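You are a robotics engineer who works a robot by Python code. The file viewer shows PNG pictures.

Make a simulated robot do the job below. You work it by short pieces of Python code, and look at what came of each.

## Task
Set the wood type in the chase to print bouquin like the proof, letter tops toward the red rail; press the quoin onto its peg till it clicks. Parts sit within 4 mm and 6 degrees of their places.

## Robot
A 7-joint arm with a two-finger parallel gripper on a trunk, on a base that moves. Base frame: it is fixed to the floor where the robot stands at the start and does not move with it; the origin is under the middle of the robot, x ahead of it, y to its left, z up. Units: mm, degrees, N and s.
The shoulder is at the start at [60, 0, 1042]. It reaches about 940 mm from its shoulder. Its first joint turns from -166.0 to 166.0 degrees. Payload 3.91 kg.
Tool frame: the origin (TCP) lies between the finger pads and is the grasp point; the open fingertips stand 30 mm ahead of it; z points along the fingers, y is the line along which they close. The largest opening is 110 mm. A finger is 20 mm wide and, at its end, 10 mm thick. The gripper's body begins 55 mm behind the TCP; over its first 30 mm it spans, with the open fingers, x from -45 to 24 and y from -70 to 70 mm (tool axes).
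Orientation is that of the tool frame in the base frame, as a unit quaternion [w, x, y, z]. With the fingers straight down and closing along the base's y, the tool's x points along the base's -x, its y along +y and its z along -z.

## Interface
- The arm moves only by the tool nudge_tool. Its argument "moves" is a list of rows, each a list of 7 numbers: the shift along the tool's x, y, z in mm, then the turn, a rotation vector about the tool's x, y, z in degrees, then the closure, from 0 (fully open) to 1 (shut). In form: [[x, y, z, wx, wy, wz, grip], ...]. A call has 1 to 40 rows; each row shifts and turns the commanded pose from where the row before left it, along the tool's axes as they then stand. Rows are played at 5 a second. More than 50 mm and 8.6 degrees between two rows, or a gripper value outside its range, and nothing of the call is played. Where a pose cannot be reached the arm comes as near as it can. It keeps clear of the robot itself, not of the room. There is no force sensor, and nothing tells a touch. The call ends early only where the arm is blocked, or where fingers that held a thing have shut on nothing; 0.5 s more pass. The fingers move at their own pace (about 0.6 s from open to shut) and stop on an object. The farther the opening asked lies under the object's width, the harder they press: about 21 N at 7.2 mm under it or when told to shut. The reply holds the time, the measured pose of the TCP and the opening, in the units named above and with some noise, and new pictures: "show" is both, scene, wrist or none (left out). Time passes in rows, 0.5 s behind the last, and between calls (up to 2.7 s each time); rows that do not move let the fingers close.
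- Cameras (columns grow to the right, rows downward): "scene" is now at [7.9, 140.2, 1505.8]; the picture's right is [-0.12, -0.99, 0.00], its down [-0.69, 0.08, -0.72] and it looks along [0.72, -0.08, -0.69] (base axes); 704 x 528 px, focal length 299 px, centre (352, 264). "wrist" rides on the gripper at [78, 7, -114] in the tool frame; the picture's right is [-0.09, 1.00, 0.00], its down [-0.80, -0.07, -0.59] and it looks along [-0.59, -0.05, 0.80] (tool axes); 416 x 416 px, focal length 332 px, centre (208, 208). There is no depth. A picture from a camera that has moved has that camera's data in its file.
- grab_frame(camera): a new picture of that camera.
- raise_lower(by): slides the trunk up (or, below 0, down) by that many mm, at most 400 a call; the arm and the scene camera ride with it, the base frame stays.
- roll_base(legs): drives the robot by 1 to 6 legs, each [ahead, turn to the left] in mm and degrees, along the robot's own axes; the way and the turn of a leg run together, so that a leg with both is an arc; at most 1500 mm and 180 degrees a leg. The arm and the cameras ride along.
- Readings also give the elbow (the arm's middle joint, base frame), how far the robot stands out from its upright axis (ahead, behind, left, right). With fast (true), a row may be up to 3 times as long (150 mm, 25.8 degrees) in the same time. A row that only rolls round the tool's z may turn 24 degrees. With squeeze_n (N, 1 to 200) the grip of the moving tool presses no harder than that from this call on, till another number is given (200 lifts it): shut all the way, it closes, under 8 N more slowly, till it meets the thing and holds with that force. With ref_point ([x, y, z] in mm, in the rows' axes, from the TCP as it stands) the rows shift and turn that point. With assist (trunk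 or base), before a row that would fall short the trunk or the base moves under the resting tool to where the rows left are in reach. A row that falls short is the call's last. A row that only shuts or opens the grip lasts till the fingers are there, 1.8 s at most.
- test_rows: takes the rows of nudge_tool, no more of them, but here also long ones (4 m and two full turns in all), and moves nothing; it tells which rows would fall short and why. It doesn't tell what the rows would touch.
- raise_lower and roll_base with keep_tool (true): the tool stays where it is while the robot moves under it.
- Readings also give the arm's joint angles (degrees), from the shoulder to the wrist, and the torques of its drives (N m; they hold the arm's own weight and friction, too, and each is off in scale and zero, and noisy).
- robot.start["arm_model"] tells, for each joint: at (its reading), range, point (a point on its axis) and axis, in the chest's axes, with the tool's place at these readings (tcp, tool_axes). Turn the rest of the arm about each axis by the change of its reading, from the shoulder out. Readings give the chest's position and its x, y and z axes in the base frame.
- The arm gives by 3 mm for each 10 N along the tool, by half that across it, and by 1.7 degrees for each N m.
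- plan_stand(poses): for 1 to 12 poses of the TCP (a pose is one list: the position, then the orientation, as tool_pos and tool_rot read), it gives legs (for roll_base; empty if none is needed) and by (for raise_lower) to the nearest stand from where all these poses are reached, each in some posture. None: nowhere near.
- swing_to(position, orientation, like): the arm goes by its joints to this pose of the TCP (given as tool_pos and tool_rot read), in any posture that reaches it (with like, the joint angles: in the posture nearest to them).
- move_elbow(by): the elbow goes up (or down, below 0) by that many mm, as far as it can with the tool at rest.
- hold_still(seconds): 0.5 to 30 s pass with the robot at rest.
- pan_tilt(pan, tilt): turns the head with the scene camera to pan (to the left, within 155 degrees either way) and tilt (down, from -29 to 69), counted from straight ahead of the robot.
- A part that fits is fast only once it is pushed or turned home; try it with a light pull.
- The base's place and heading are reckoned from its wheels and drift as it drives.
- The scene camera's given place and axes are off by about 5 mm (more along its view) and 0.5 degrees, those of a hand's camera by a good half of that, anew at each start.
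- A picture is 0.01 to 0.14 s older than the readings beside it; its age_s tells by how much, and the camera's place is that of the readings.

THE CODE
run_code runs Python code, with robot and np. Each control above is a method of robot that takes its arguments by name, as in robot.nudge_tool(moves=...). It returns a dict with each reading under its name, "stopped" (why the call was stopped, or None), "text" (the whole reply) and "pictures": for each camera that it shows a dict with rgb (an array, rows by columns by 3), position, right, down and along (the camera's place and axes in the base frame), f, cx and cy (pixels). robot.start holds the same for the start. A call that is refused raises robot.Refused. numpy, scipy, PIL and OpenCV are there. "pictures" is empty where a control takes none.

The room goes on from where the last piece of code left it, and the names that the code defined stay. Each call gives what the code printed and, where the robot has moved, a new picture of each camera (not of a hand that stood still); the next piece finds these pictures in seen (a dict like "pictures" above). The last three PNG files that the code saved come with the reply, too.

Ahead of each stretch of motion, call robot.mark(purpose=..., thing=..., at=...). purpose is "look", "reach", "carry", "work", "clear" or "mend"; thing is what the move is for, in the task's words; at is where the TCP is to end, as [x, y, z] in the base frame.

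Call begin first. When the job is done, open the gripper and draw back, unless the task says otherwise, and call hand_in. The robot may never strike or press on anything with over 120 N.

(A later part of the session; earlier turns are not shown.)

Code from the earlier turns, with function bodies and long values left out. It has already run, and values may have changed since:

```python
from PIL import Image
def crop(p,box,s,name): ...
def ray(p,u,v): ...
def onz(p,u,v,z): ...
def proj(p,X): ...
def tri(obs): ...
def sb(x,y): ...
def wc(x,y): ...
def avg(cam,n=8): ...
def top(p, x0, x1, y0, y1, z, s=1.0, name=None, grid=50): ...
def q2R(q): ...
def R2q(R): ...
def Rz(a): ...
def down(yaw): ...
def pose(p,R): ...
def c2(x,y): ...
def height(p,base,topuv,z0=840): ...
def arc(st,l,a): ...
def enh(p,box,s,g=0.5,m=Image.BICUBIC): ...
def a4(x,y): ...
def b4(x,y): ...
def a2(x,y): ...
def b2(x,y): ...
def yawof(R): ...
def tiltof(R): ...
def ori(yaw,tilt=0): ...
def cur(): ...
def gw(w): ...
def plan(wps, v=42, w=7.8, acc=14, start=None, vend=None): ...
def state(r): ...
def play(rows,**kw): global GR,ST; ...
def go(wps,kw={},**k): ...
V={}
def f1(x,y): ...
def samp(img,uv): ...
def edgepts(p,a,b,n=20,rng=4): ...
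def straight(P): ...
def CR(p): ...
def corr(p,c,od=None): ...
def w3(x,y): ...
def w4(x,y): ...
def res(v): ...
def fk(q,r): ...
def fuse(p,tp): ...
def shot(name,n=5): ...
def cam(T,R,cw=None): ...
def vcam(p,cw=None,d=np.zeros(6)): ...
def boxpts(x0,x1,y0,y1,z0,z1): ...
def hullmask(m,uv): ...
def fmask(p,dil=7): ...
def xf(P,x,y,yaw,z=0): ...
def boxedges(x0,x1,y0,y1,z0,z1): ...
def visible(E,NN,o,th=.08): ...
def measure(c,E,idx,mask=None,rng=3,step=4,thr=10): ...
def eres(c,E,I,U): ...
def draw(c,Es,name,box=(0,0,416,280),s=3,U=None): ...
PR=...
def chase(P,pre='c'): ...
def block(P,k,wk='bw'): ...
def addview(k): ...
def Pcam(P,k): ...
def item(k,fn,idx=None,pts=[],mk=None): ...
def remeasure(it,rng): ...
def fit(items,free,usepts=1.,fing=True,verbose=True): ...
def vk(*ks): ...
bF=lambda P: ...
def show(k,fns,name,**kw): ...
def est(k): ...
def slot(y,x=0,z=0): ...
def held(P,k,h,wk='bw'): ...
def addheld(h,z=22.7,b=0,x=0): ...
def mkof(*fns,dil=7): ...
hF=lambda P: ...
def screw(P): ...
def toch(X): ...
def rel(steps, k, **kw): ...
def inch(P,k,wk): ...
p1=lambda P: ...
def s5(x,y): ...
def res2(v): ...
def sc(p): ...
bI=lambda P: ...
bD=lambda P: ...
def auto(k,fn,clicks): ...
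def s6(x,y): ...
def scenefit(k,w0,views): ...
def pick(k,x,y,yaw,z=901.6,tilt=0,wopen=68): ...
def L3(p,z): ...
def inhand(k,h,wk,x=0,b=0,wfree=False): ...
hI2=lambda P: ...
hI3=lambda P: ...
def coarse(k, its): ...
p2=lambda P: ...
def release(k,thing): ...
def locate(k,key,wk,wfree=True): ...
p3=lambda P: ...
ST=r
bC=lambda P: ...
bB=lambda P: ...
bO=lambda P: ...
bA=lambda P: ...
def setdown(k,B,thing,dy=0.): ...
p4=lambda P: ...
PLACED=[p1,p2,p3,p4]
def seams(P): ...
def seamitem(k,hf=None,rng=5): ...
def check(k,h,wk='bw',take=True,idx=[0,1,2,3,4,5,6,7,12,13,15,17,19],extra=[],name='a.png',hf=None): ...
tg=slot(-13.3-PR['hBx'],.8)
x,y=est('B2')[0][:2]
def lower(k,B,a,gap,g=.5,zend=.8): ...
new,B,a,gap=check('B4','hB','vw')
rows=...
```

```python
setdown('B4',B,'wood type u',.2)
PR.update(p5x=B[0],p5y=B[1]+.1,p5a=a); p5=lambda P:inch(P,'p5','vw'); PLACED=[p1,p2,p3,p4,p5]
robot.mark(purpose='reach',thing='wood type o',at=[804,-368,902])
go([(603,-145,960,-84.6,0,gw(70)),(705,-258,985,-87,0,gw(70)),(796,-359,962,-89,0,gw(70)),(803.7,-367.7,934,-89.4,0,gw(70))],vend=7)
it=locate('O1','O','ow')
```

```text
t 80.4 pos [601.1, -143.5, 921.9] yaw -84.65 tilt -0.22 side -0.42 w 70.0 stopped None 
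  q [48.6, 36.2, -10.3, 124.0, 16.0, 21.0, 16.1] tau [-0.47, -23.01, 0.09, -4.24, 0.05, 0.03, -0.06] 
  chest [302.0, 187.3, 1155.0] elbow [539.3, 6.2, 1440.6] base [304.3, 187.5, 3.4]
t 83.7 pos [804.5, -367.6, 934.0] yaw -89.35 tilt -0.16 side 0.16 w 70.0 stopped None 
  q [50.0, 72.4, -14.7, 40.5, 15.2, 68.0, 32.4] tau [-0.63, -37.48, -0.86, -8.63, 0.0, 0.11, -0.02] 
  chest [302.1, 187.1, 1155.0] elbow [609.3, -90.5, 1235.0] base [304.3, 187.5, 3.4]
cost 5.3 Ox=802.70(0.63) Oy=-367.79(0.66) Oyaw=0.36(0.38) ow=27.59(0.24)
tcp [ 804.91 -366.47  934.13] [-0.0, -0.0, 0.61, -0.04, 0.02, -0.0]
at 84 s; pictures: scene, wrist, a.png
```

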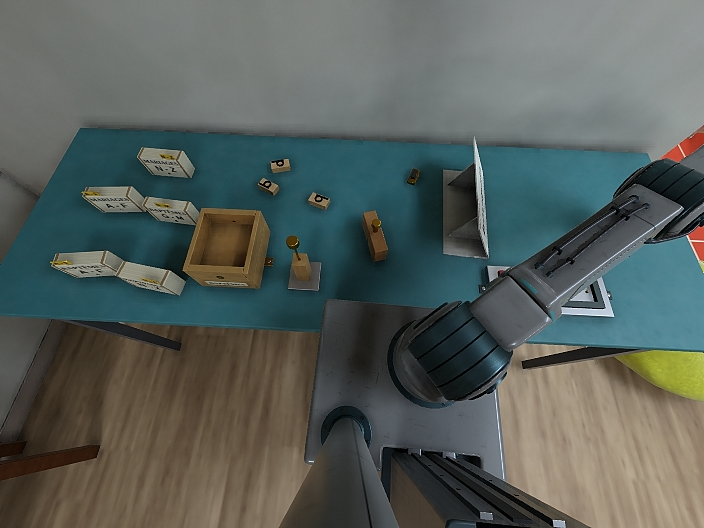

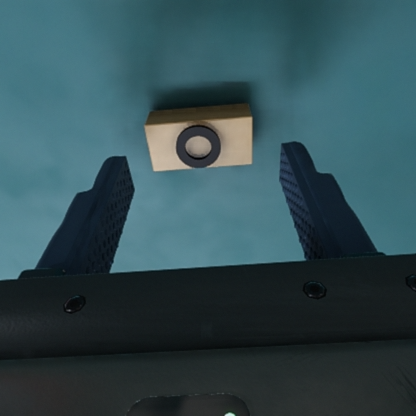

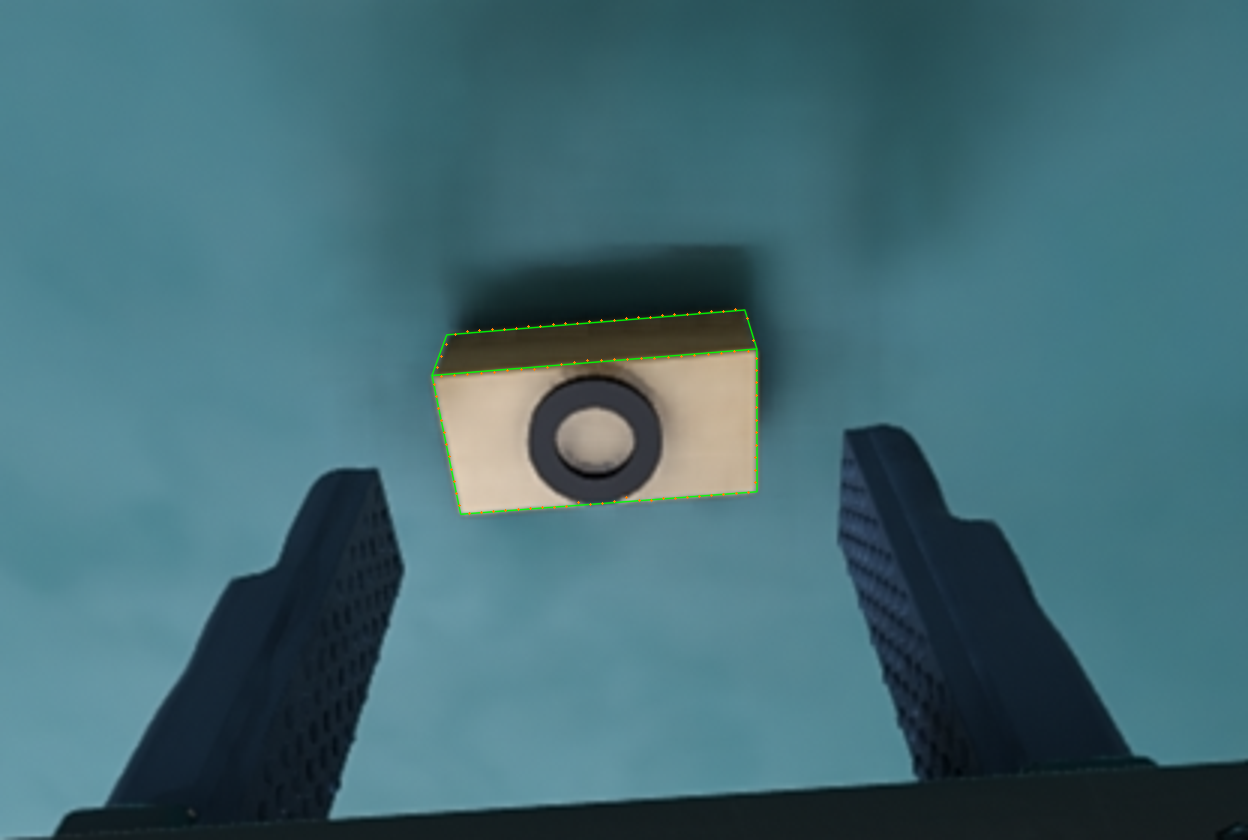

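```python
pick('O1',PR['Ox'],PR['Oy'],PR['Oyaw']-90,z=902)
shot('O2'); addview('O2'); inhand('O2','hO','ow',0,wfree=True)
assert 53<ST['width']<57
tg=slot(-41.5-PR['hOx']); x,y=est('O2')[0][:2]
robot.mark(purpose='carry',thing='wood type o',at=L3(slot(-37.5),921))
go([(x-3,y+3,942,-89.4,0,1),(710,-280,985,-87,0,1),(tg[0]+6,tg[1]-6,967,-84.7,0,1),(tg[0],tg[1],939,PR['cyaw']-90,0,1)],start=est('O2'),vend=7)
new,B,a,gap=check('O3','hO','ow')
```

```text
t 85.9 pos [801.9, -368.7, 900.4] yaw -89.84 tilt 0.24 side 0.24 w 55.1 stopped None 
  q [50.5, 75.4, -14.4, 39.8, 15.5, 66.1, 32.6] tau [-1.04, -37.16, -0.96, -8.14, -0.02, 0.07, 0.0] 
  chest [302.0, 187.3, 1155.0] elbow [613.2, -93.6, 1216.1] base [304.3, 187.5, 3.4]
cost 3.0 hOx=-0.10(0.37) hOy=-0.04(0.11) hOz=23.21(0.60) hOa=-0.03(0.27) hOb=0.46(0.56) hOc=0.13(0.23) ow=27.66(0.28)
t 88.7 pos [604.2, -175.5, 941.1] yaw -84.16 tilt 0.16 side 0.01 w 55.1 stopped None 
  q [49.8, 35.9, -12.1, 118.6, 15.7, 27.2, 13.7] tau [-0.46, -24.39, -0.14, -4.95, 0.08, 0.04, -0.03] 
  chest [302.0, 187.3, 1155.0] elbow [531.1, 0.3, 1440.7] base [304.3, 187.5, 3.4]
cost 6.3 
bottom centre [ -0.34 -40.49  21.72] gap 3.47 z [21.89 21.6  21.56 21.84] yaw 0.30 tcp [ -0.25 -40.64  63.99] view d [-0.2, 0.6, 0.15, -0.14, -0.0, -0.03]
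at 89 s; pictures: scene, wrist, b.png, a.png
```

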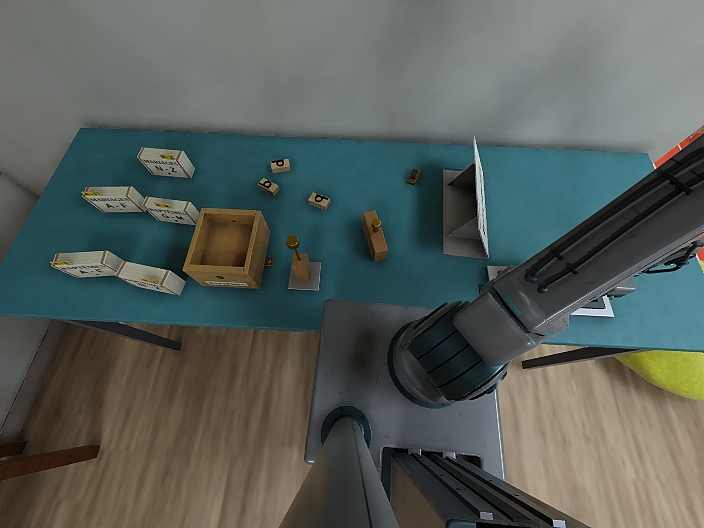

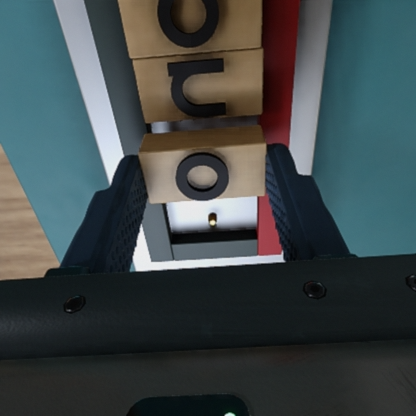

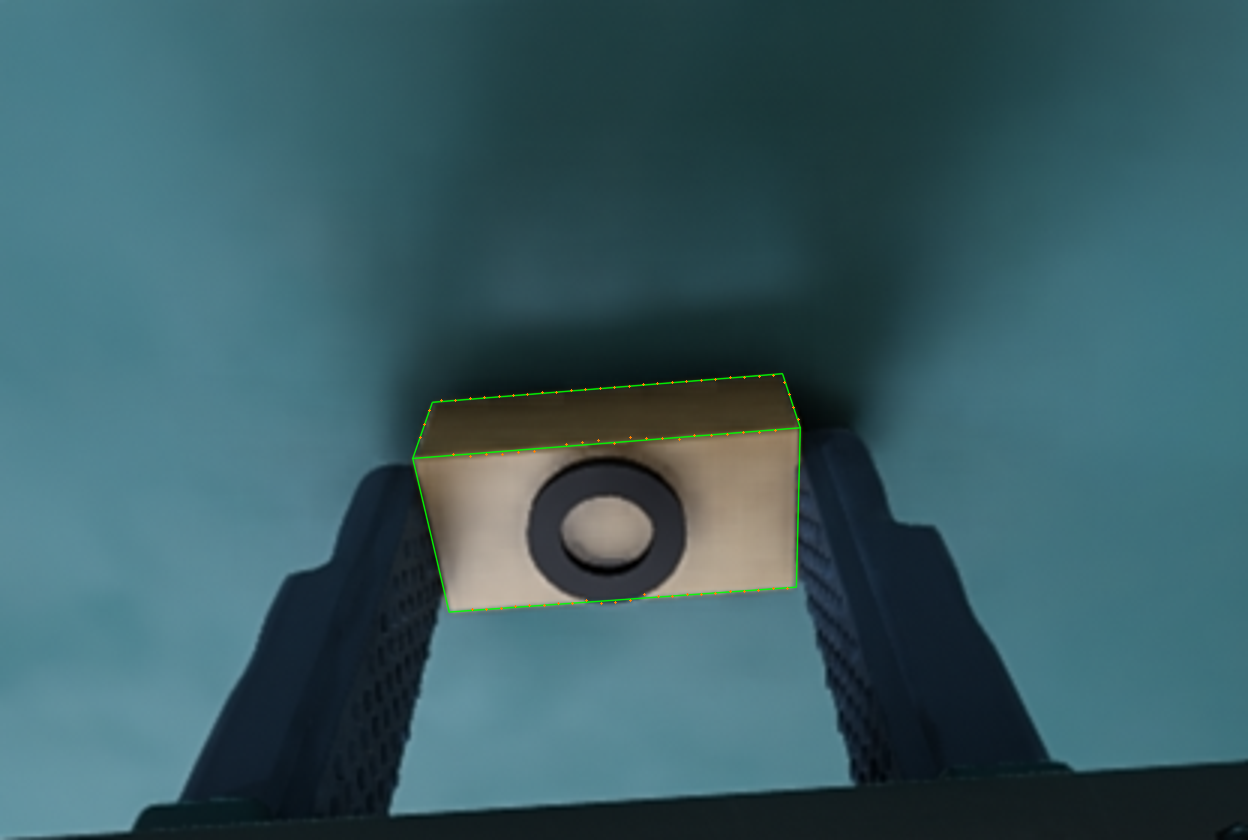

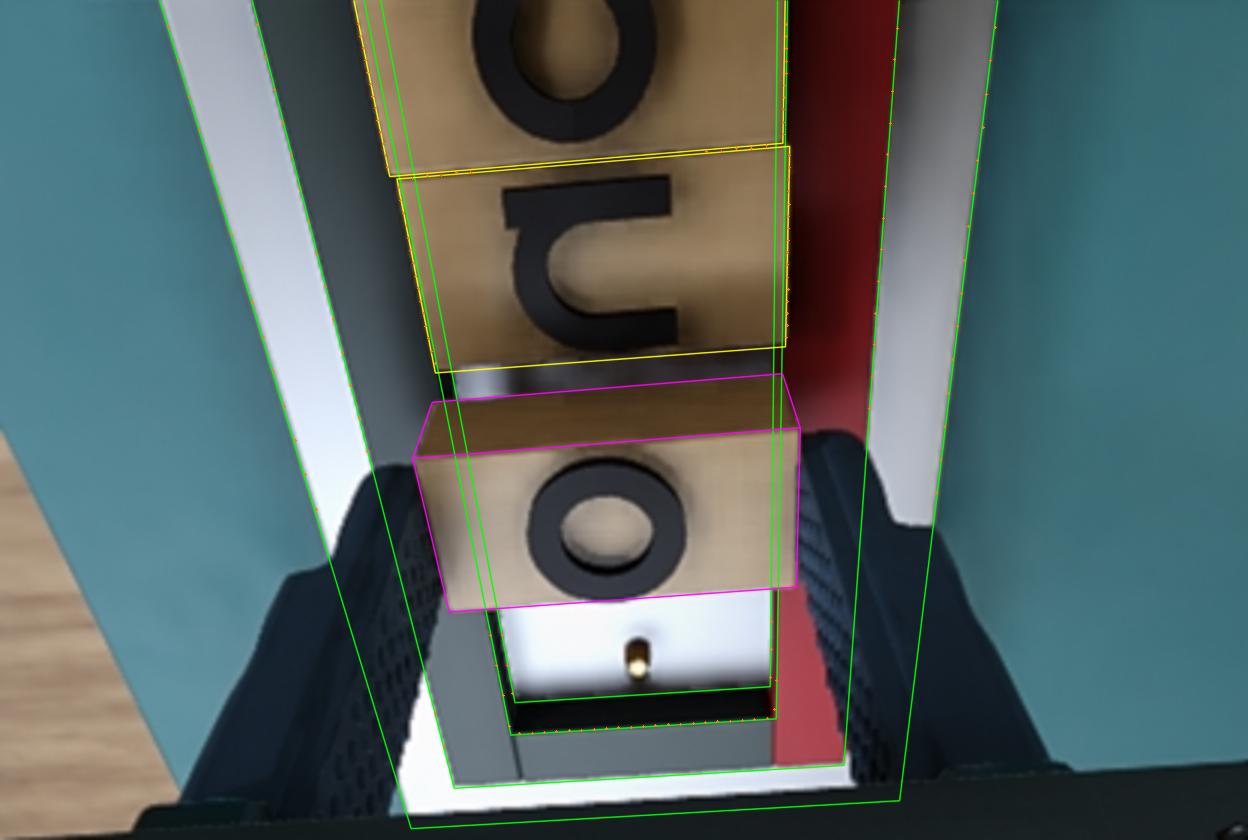

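```python
c=Pcam(PR,'O3'); zf=PR['zt']+PR['ph']
print('peg foot near edge',toch(onz(c,637/3,637/3,zf)),'sides',toch(onz(c,625/3,655/3,zf+3)),toch(onz(c,650/3,654/3,zf+3)))
Image.fromarray(enh(V['O3'],(190,200,235,245),16,.8)).save('b.png')
lower('O3',B,a,gap,g=.4,zend=1.0)
new,B,a,gap=check('O4','hO','ow')
```

```text
peg foot near edge [  0.06 -93.08   0.  ] sides [ -2.73 -95.43   3.  ] [  2.63 -95.6    3.  ]
t 90.1 pos [603.6, -173.7, 920.1] yaw -84.16 tilt 0.16 side 0.01 w 55.1 stopped None 
  q [50.6, 38.5, -10.9, 118.8, 16.6, 24.4, 12.9] tau [-0.67, -24.1, -0.11, -4.52, 0.05, -0.02, -0.05] 
  chest [302.0, 187.3, 1155.0] elbow [538.6, -11.1, 1428.1] base [304.3, 187.5, 3.4]
cost 7.1 
bottom centre [ -0.2  -38.05   0.87] gap 1.03 z [1.03 0.72 0.71 1.02] yaw 0.27 tcp [ -0.14 -38.24  43.14] view d [0.29, 0.66, -0.15, -0.08, -0.0, 0.07]
at 90 s; pictures: scene, wrist, b.png, a.png
```

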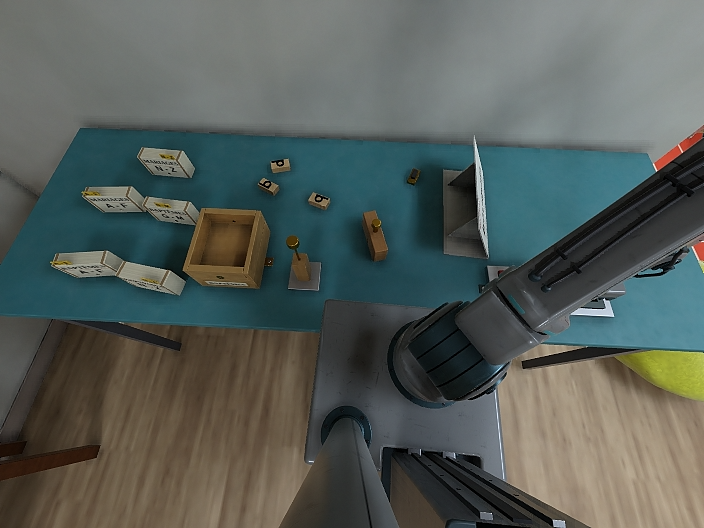

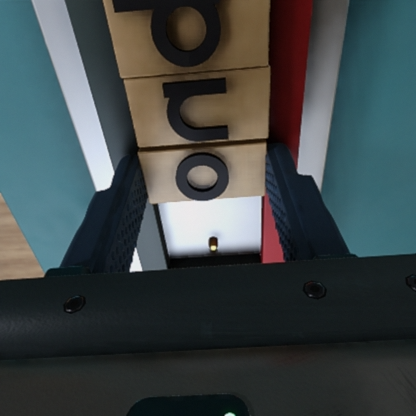

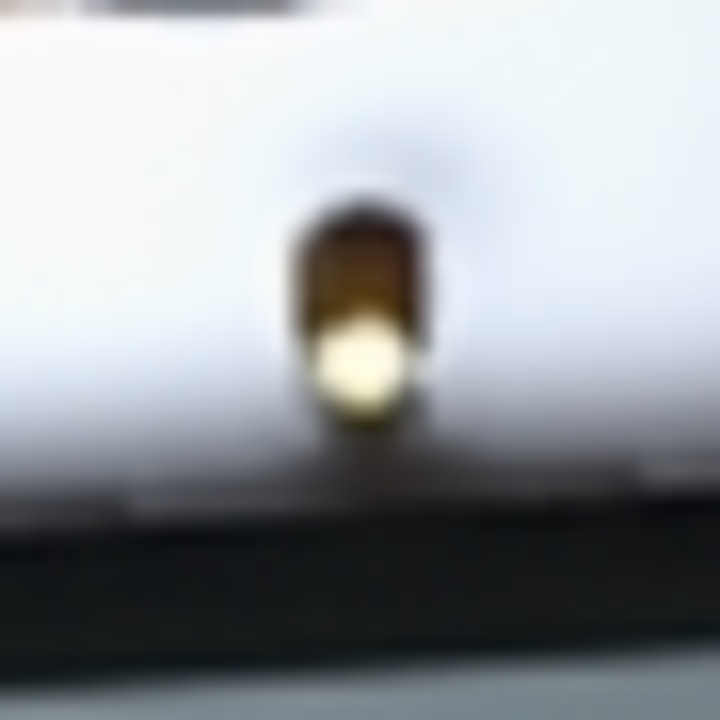

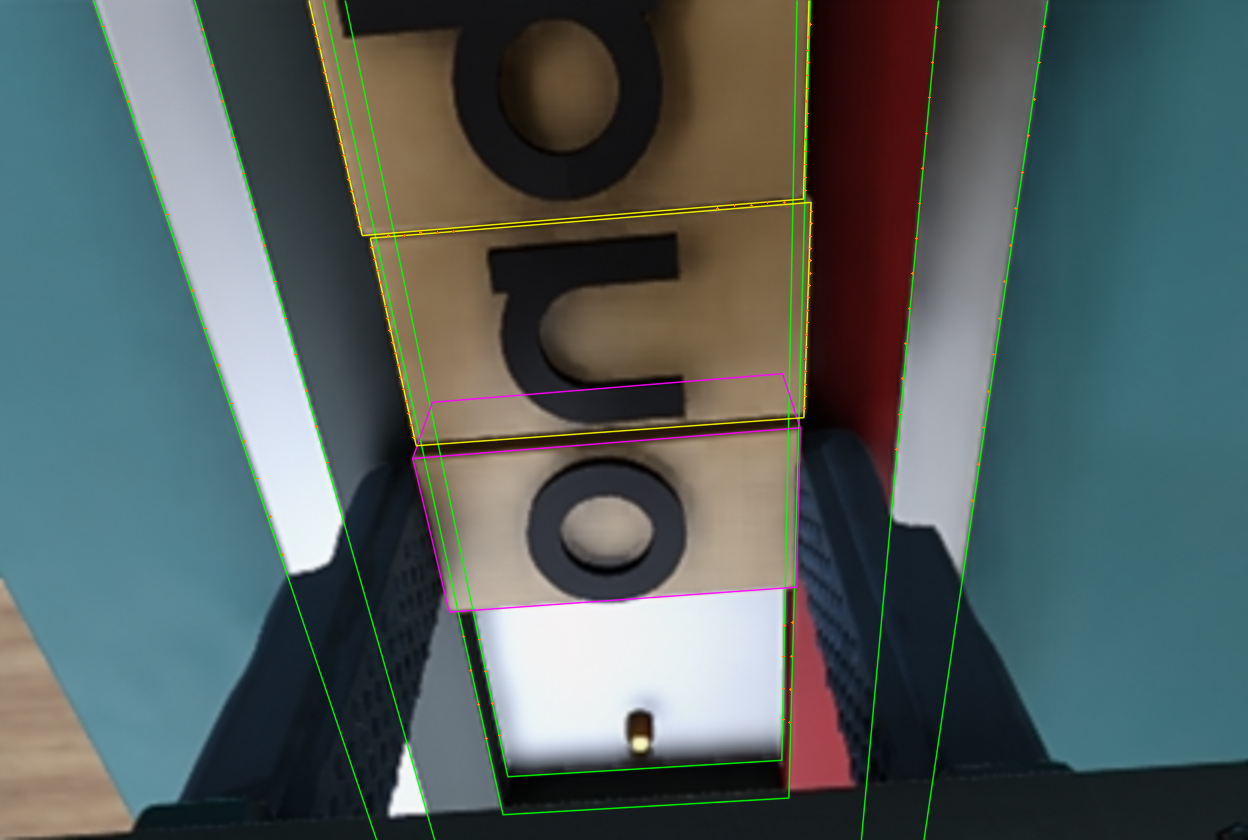

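```python
B2=B.copy(); B2[2]=.4
setdown('O4',B2,'wood type o',1.0)
PR.update(p6x=B[0],p6y=B[1]+.9,p6a=a); p6=lambda P:inch(P,'p6','ow'); PLACED=[p1,p2,p3,p4,p5,p6]
PR.update(Ax=899.,Ay=647.8)
wp=[(604,-169,960,-84,0,gw(70)),(615,-110,1020,-75,0,gw(70)),(700,125,1068,-42,0,gw(70)),(865,560,1015,12,0,gw(70)),(898.5,647.5,934,20.7,0,gw(70))]
t=robot.test_rows(moves=plan(wp+[(899,648,900,20.7,0,gw(70))])[0])['text']; print(t); assert 'every row' in t
robot.mark(purpose='reach',thing='wood type b',at=[899,648,902])
go(wp,vend=7)
it=locate('A1','A','aw')
```

```text
t 90.8 pos [602.2, -172.2, 920.1] yaw -84.65 tilt 0.25 side -0.07 w 70.0 stopped None 
  q [50.5, 38.4, -11.0, 119.0, 16.8, 24.3, 13.3] tau [-0.67, -24.54, -0.28, -4.74, -0.01, 0.05, -0.05] 
  chest [302.0, 187.3, 1155.0] elbow [538.1, -8.3, 1429.6] base [304.3, 187.5, 3.4]
every row is in reach
t 96.6 pos [895.9, 649.4, 930.0] yaw 20.98 tilt 0.29 side -0.30 w 70.0 stopped None 
  q [-31.4, 71.4, 17.2, 44.1, -17.9, 66.7, 26.7] tau [-0.91, -37.15, 2.99, -7.87, 0.03, -0.02, -0.03] 
  chest [302.1, 187.6, 1155.0] elbow [663.8, 412.7, 1241.7] base [304.3, 187.5, 3.4]
cost 2.9 Ax=900.34(0.66) Ay=646.80(0.63) Ayaw=110.57(0.33) aw=29.48(0.26)
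tcp [896.44 649.58 929.99] [-0.0, -0.0, 0.03, 0.0, 0.01, -0.01]
at 97 s; pictures: scene, wrist, a.png
```

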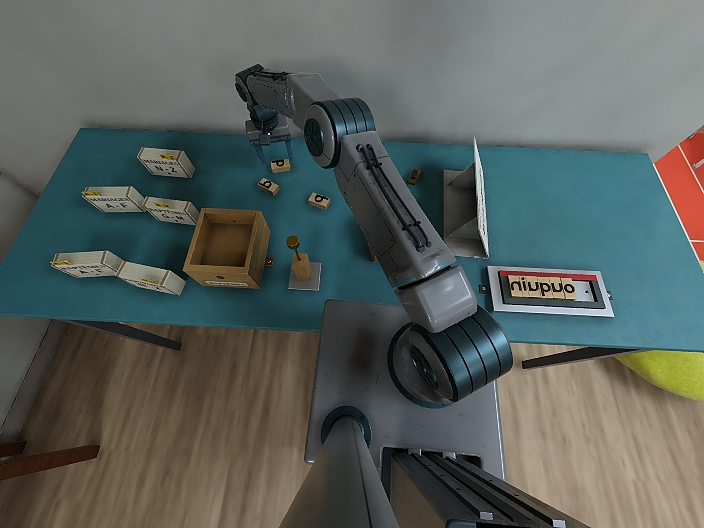

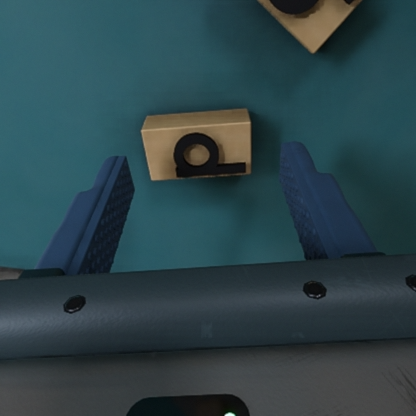

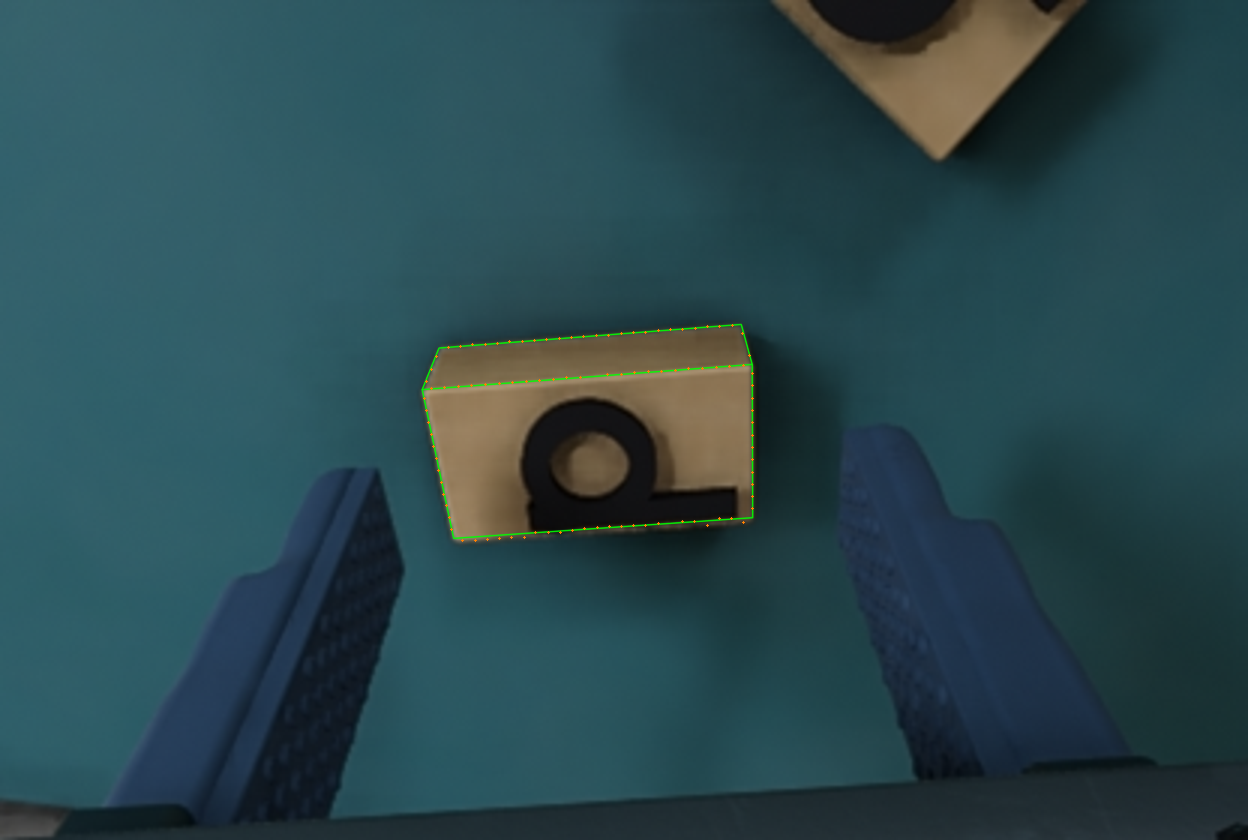

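```python
PR['aw']=30.2
pick('A1',PR['Ax']+.3,PR['Ay']+.1,PR['Ayaw']-90,z=902.7)
shot('A2'); addview('A2'); inhand('A2','hA','aw',0,wfree=True)
assert 53<ST['width']<57
tg=slot(-70.3-PR['hAx'],.5); x,y=est('A2')[0][:2]
robot.mark(purpose='carry',thing='wood type b',at=L3(slot(-66.5),921))
go([(x-2,y-4,945,19,0,1),(850,530,1035,2,0,1),(700,115,1078,-52,0,1),(tg[0]+8,tg[1]+25,1015,-81,0,1),(tg[0],tg[1],965,PR['cyaw']-90,0,1),(tg[0],tg[1],940,PR['cyaw']-90,0,1)],start=est('A2'),vend=7)
new,B,a,gap=check('A3','hA','aw')
```

```text
t 98.6 pos [899.7, 647.1, 902.8] yaw 20.51 tilt -0.38 side 0.16 w 55.1 stopped None 
  q [-31.1, 73.6, 16.7, 44.0, -17.9, 63.9, 26.8] tau [-0.63, -37.43, 2.94, -8.59, 0.08, 0.1, -0.06] 
  chest [302.2, 187.7, 1155.0] elbow [663.7, 410.7, 1227.2] base [304.3, 187.5, 3.4]
cost 1.2 hAx=0.50(0.32) hAy=-0.07(0.09) hAz=24.97(0.52) hAa=0.06(0.27) hAb=0.26(0.46) hAc=-0.04(0.22) aw=29.82(0.27)
t 104.9 pos [606.8, -205.7, 942.4] yaw -84.25 tilt -0.07 side -0.25 w 55.1 stopped None 
  q [50.5, 38.2, -13.7, 113.2, 16.3, 30.4, 12.1] tau [-0.94, -25.72, -0.4, -5.41, 0.11, -0.05, -0.08] 
  chest [301.9, 187.4, 1154.6] elbow [535.0, -13.3, 1431.7] base [304.3, 187.5, 3.4]
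cost 8.8 
bottom centre [  0.14 -71.19  21.66] gap 5.30 z [21.75 21.82 21.57 21.5 ] yaw 0.24 tcp [  0.38 -71.47  65.69] view d [0.21, 0.53, -0.19, -0.31, 0.01, 0.01]
at 105 s; pictures: scene, wrist, b.png, a.png
```

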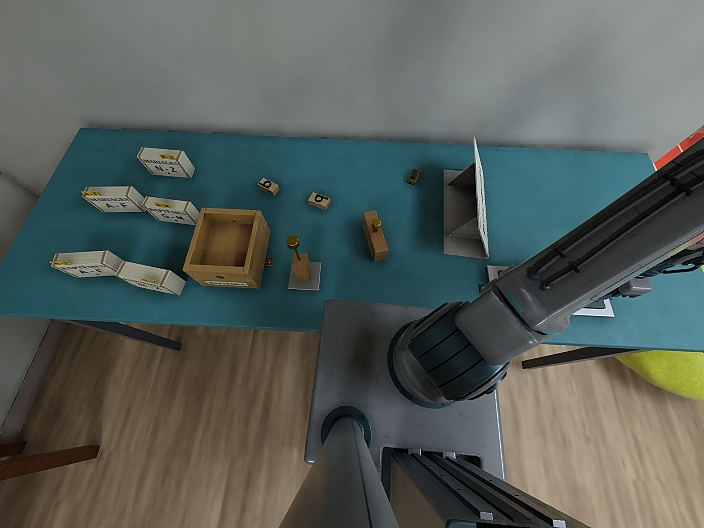

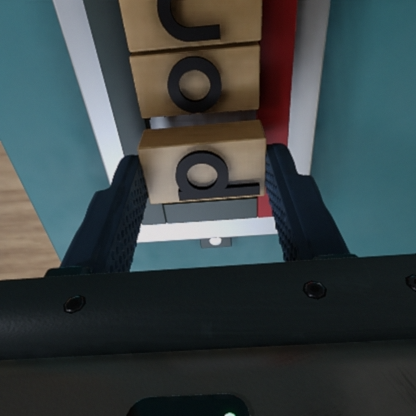

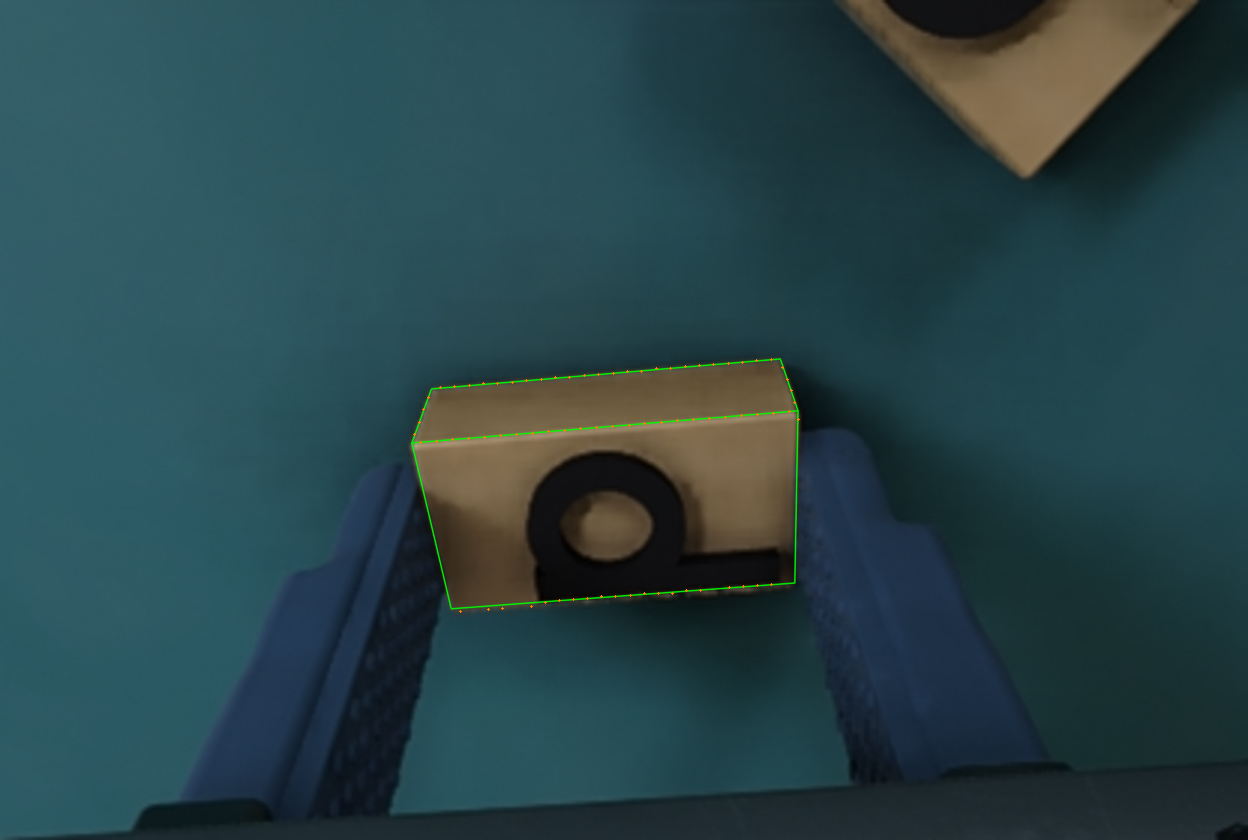

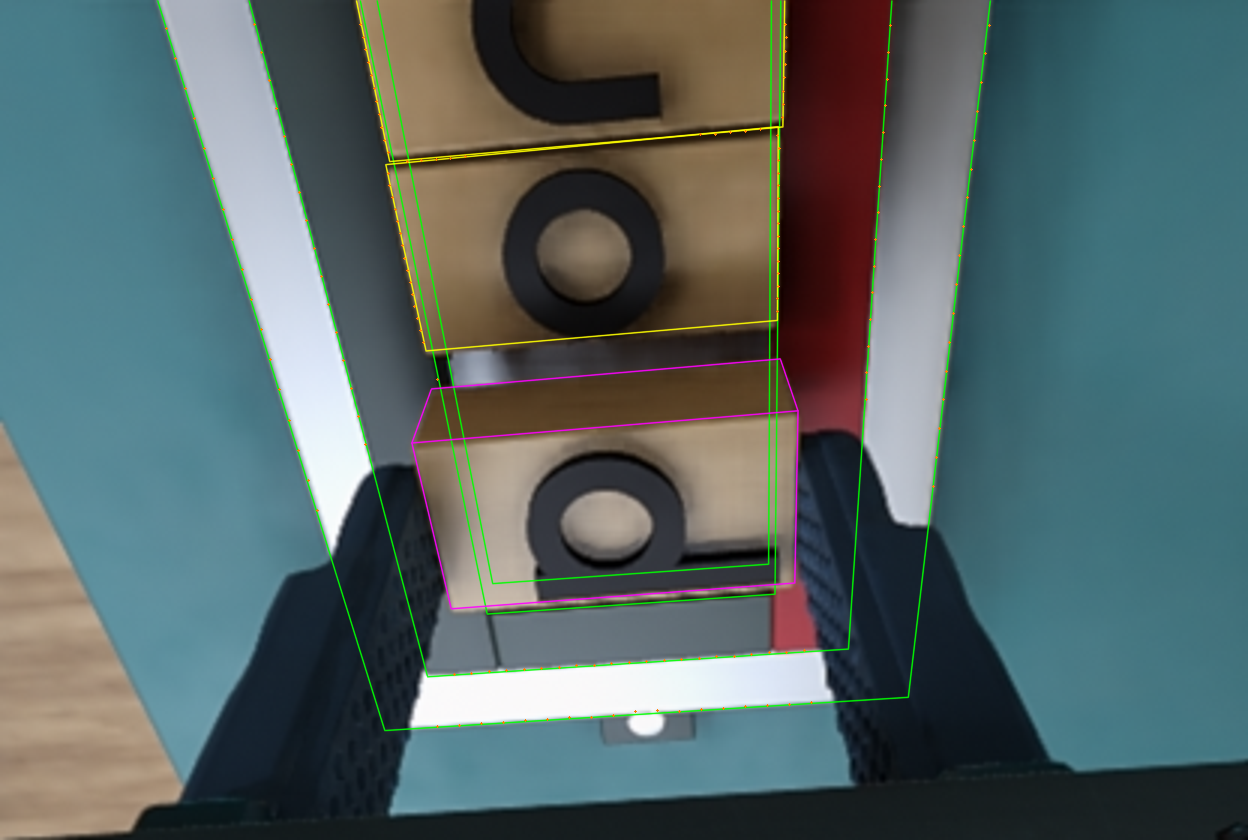

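```python
PR['aw']+=.8; PR['hAx']-=.4
lower('A3',B,a,gap,g=0.,zend=1.0)
new,B,a,gap=check('A4','hA','aw')
c=Pcam(PR,'C0')
for z in (866,868,870):
    P=np.array([onz(c,x/3,y/3,z) for x,y in [(477,429),(551,444),(517,575),(450,562)]]); e1=(P[1]-P[0]+P[2]-P[3])/2; e2=(P[3]-P[0]+P[2]-P[1])/2
    print(P.mean(0),[(round(float(np.linalg.norm(e)),1),round(float(np.degrees(np.arctan2(e[1],e[0]))),1)) for e in (e1,e2)])
for z in (874,878,882):
    P=np.array([onz(c,x/3,y/3,z) for x,y in [(487,480),(523,486),(506,558),(473,552)]]); e1=(P[1]-P[0]+P[2]-P[3])/2; e2=(P[3]-P[0]+P[2]-P[1])/2
    print(P.mean(0),[(round(float(np.linalg.norm(e)),1),round(float(np.degrees(np.arctan2(e[1],e[0]))),1)) for e in (e1,e2)])
Image.fromarray(enh(V['C0'],(135,130,205,200),12,.6)).save('b.png')
```

```text
t 106.1 pos [607.0, -200.4, 921.6] yaw -84.25 tilt -0.07 side -0.25 w 55.1 stopped None 
  q [50.9, 40.4, -12.6, 114.0, 17.3, 27.4, 11.6] tau [-0.7, -25.55, 0.26, -4.93, 0.16, 0.06, -0.09] 
  chest [302.0, 187.3, 1154.6] elbow [540.1, -17.1, 1423.8] base [304.3, 187.5, 3.4]
cost 8.3 
bottom centre [  0.49 -66.49   0.62] gap 0.20 z [0.83 0.77 0.41 0.48] yaw 0.22 tcp [  0.81 -66.56  44.65] view d [0.63, 0.1, 0.04, -0.03, 0.02, 0.07]
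[927.   230.41 866.  ] [(25.7, 76.6), (56.7, -15.7)]
[925.85 230.69 868.  ] [(25.5, 76.6), (56.4, -15.7)]
[924.7  230.97 870.  ] [(25.4, 76.6), (56.0, -15.7)]
[928.27 230.66 874.  ] [(12.4, 78.0), (30.7, -14.9)]
[925.89 231.23 878.  ] [(12.2, 78.0), (30.3, -14.9)]
[923.52 231.8  882.  ] [(12.0, 78.0), (29.9, -14.9)]
at 106 s; pictures: scene, wrist, a.png, b.png
```

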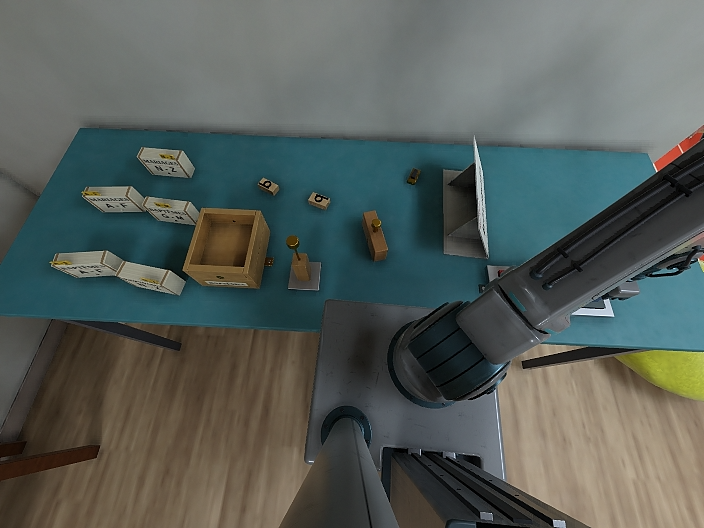

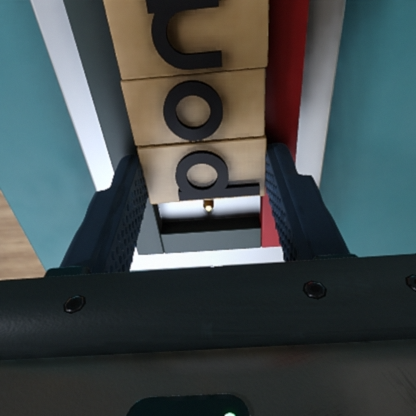

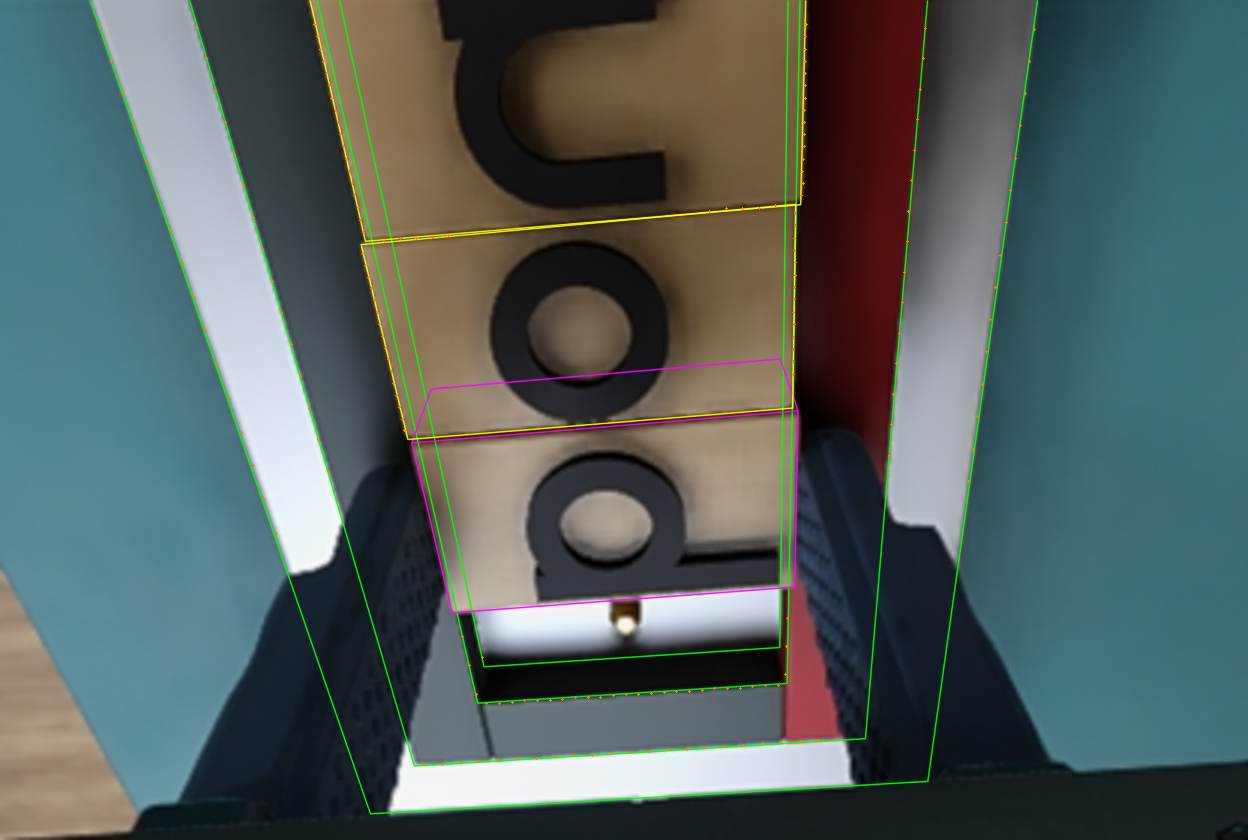

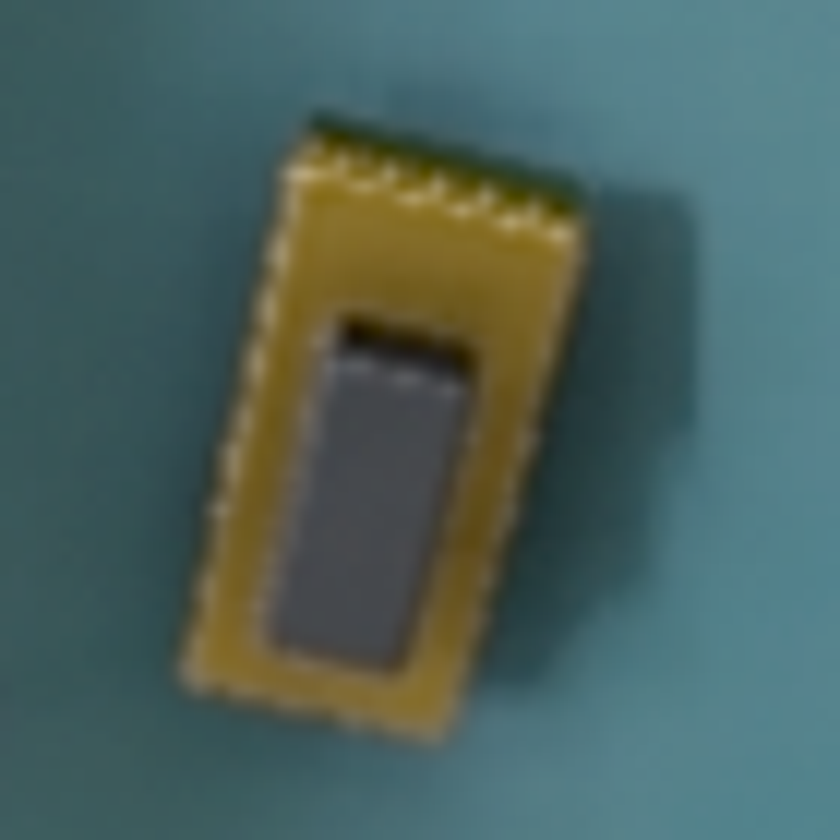

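```python
setdown('A4',B,'wood type b',.2)
PR.update(p7x=B[0],p7y=B[1]+.1,p7a=a); p7=lambda P:inch(P,'p7','aw'); PLACED=[p1,p2,p3,p4,p5,p6,p7]
robot.mark(purpose='reach',thing='quoin',at=[925,231,902])
go([(608,-198,960,-84.5,0,gw(70)),(665,-115,1030,-88,0,gw(62)),(810,85,1068,-98,0,gw(52)),(915,220,1025,-105,0,gw(46)),(924.5,231,965,-105.3,0,gw(46)),(924.5,231,932,-105.3,0,gw(46))],vend=7)
shot('Q1'); addview('Q1')
PR.update(Qx=924.7,Qy=231.,Qyaw=-15.3,ql=56.,qw2=25.4,qh=11.3,kl=30.,kw=12.,kh=10.)
def qmodel(P):
    E,N=boxedges(-P['ql']/2,P['ql']/2,-P['qw2']/2,P['qw2']/2,0,P['qh']); E2,N2=boxedges(-P['kl']/2,P['kl']/2,-P['kw']/2,P['kw']/2,P['qh'],P['qh']+P['kh']); return np.r_[E,E2],np.r_[N,N2]
def bQ(P): E,N=qmodel(P); return xf(E,P['Qx'],P['Qy'],P['Qyaw'],P['zt']),xf(N,0,0,P['Qyaw'])
show('Q1',[bQ],'a.png',box=(120,70,300,200),s=7); Image.fromarray(enh(V['Q1'],(120,70,300,200),7,.6)).save('b.png')
```

```text
t 106.9 pos [607.8, -200.2, 920.4] yaw -84.25 tilt -0.07 side -0.25 w 69.9 stopped None 
  q [50.8, 40.4, -12.6, 114.0, 17.3, 27.4, 11.7] tau [-0.43, -25.89, -0.32, -5.2, 0.04, 0.08, -0.06] 
  chest [301.9, 187.3, 1154.6] elbow [540.1, -18.9, 1420.0] base [304.3, 187.5, 3.4]
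t 111.2 pos [925.6, 230.0, 933.5] yaw -105.69 tilt 0.09 side 0.07 w 46.0 stopped None 
  q [-9.8, 48.9, -13.2, 91.4, 15.2, 41.2, 98.5] tau [-0.81, -29.86, -0.72, -6.45, 0.1, -0.08, -0.06] 
  chest [301.5, 186.3, 1153.1] elbow [665.2, 251.3, 1376.4] base [304.3, 187.5, 3.4]
at 111 s; pictures: scene, wrist, a.png, b.png
```

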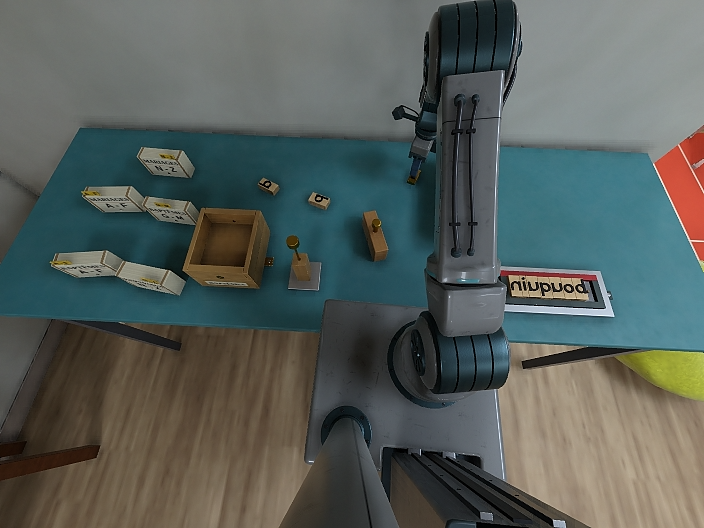

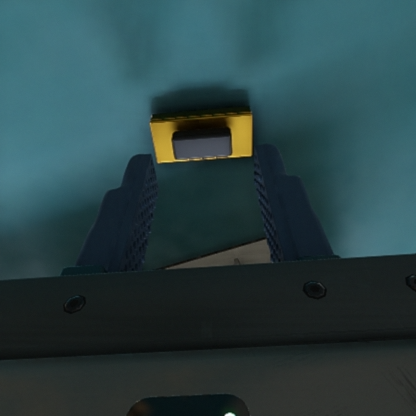

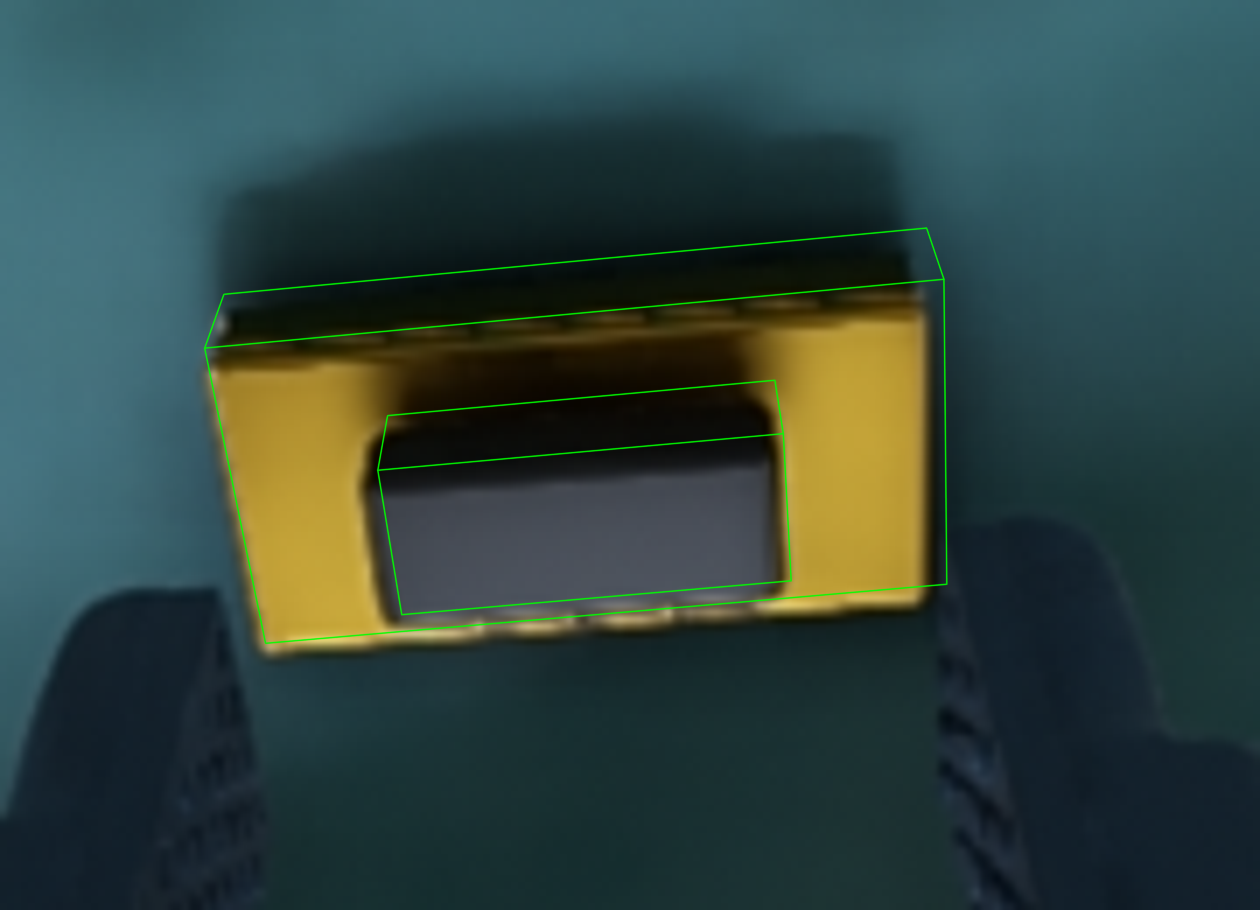

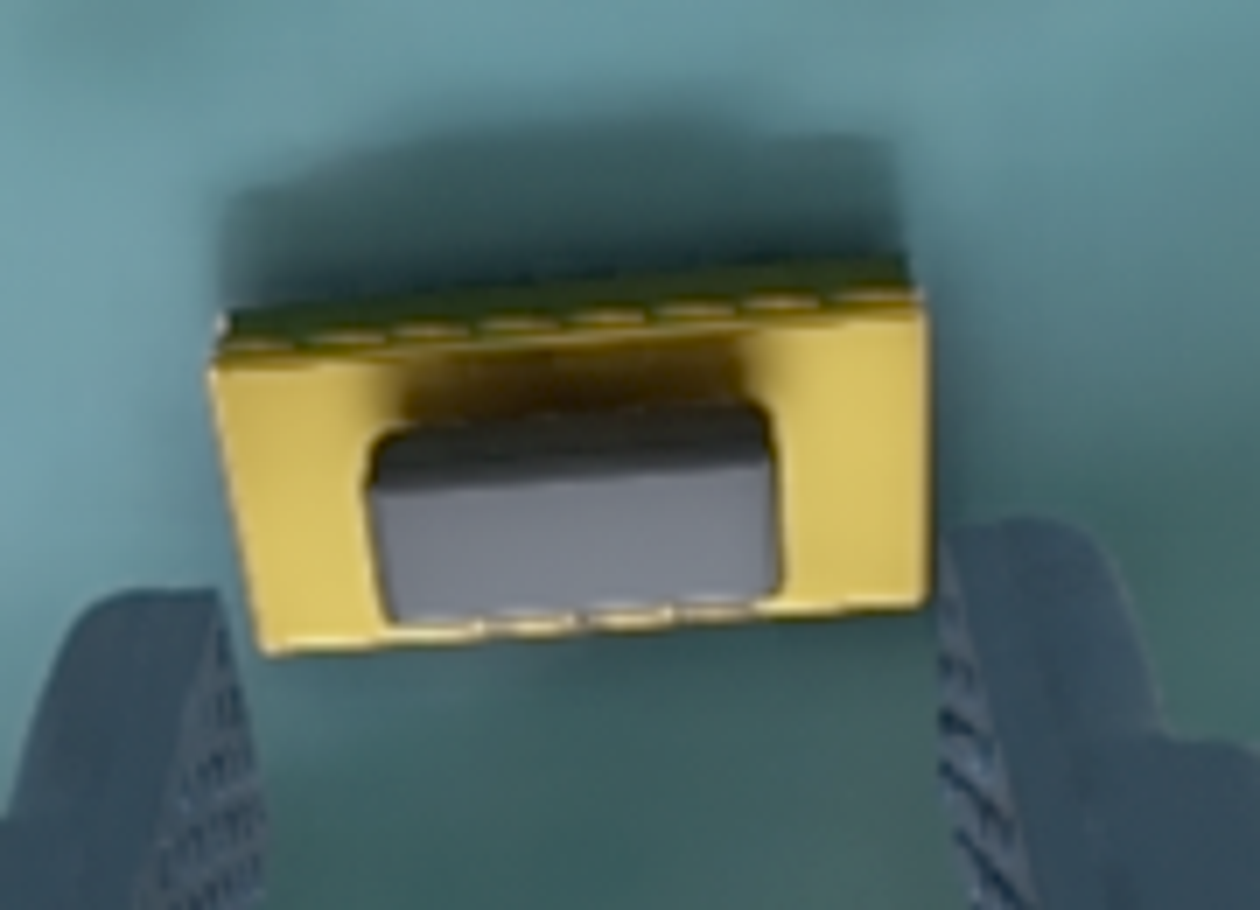

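```python
def q1(e,x,y): return (e,0,(120+x/7)*3,(70+y/7)*3)
def q0(e,x,y): return (e,0,(135+x/12)*3,(130+y/12)*3)
qi=[item('Q1',bQ,[0,1,3,13,15],pts=[q1(0,260,660),q1(1,932,608),q1(2,928,297),q1(3,204,357),q1(6,908,250),q1(7,222,308),q1(12,385,630),q1(13,784,597),q1(14,779,447),q1(15,361,482),q1(18,769,396),q1(19,373,430)]),
    item('C0',bQ,[],pts=[q0(0,289,147),q0(1,177,690),q0(2,452,746),q0(3,596,221),q0(4,311,108),q0(7,588,185),q0(12,320,352),q0(13,258,650),q0(14,410,678),q0(15,478,385),q0(16,338,315),q0(19,478,348)])]
QF=['Qx','Qy','Qyaw','ql','qw2','qh','kl','kw','kh']
fit(qi,QF+vk('Q1','C0')); print(est('Q1')[0]); show('Q1',[bQ],'a.png',box=(120,70,300,200),s=7)
```

```text
cost 15.1 Qx=924.00(0.53) Qy=230.33(0.55) Qyaw=-15.85(0.25) ql=55.24(0.32) qw2=26.00(0.31) qh=10.98(0.59) kl=30.84(0.27) kw=12.64(0.26) kh=9.31(0.42)
[925.37 230.91 932.93]
at 111 s; pictures: a.png
```

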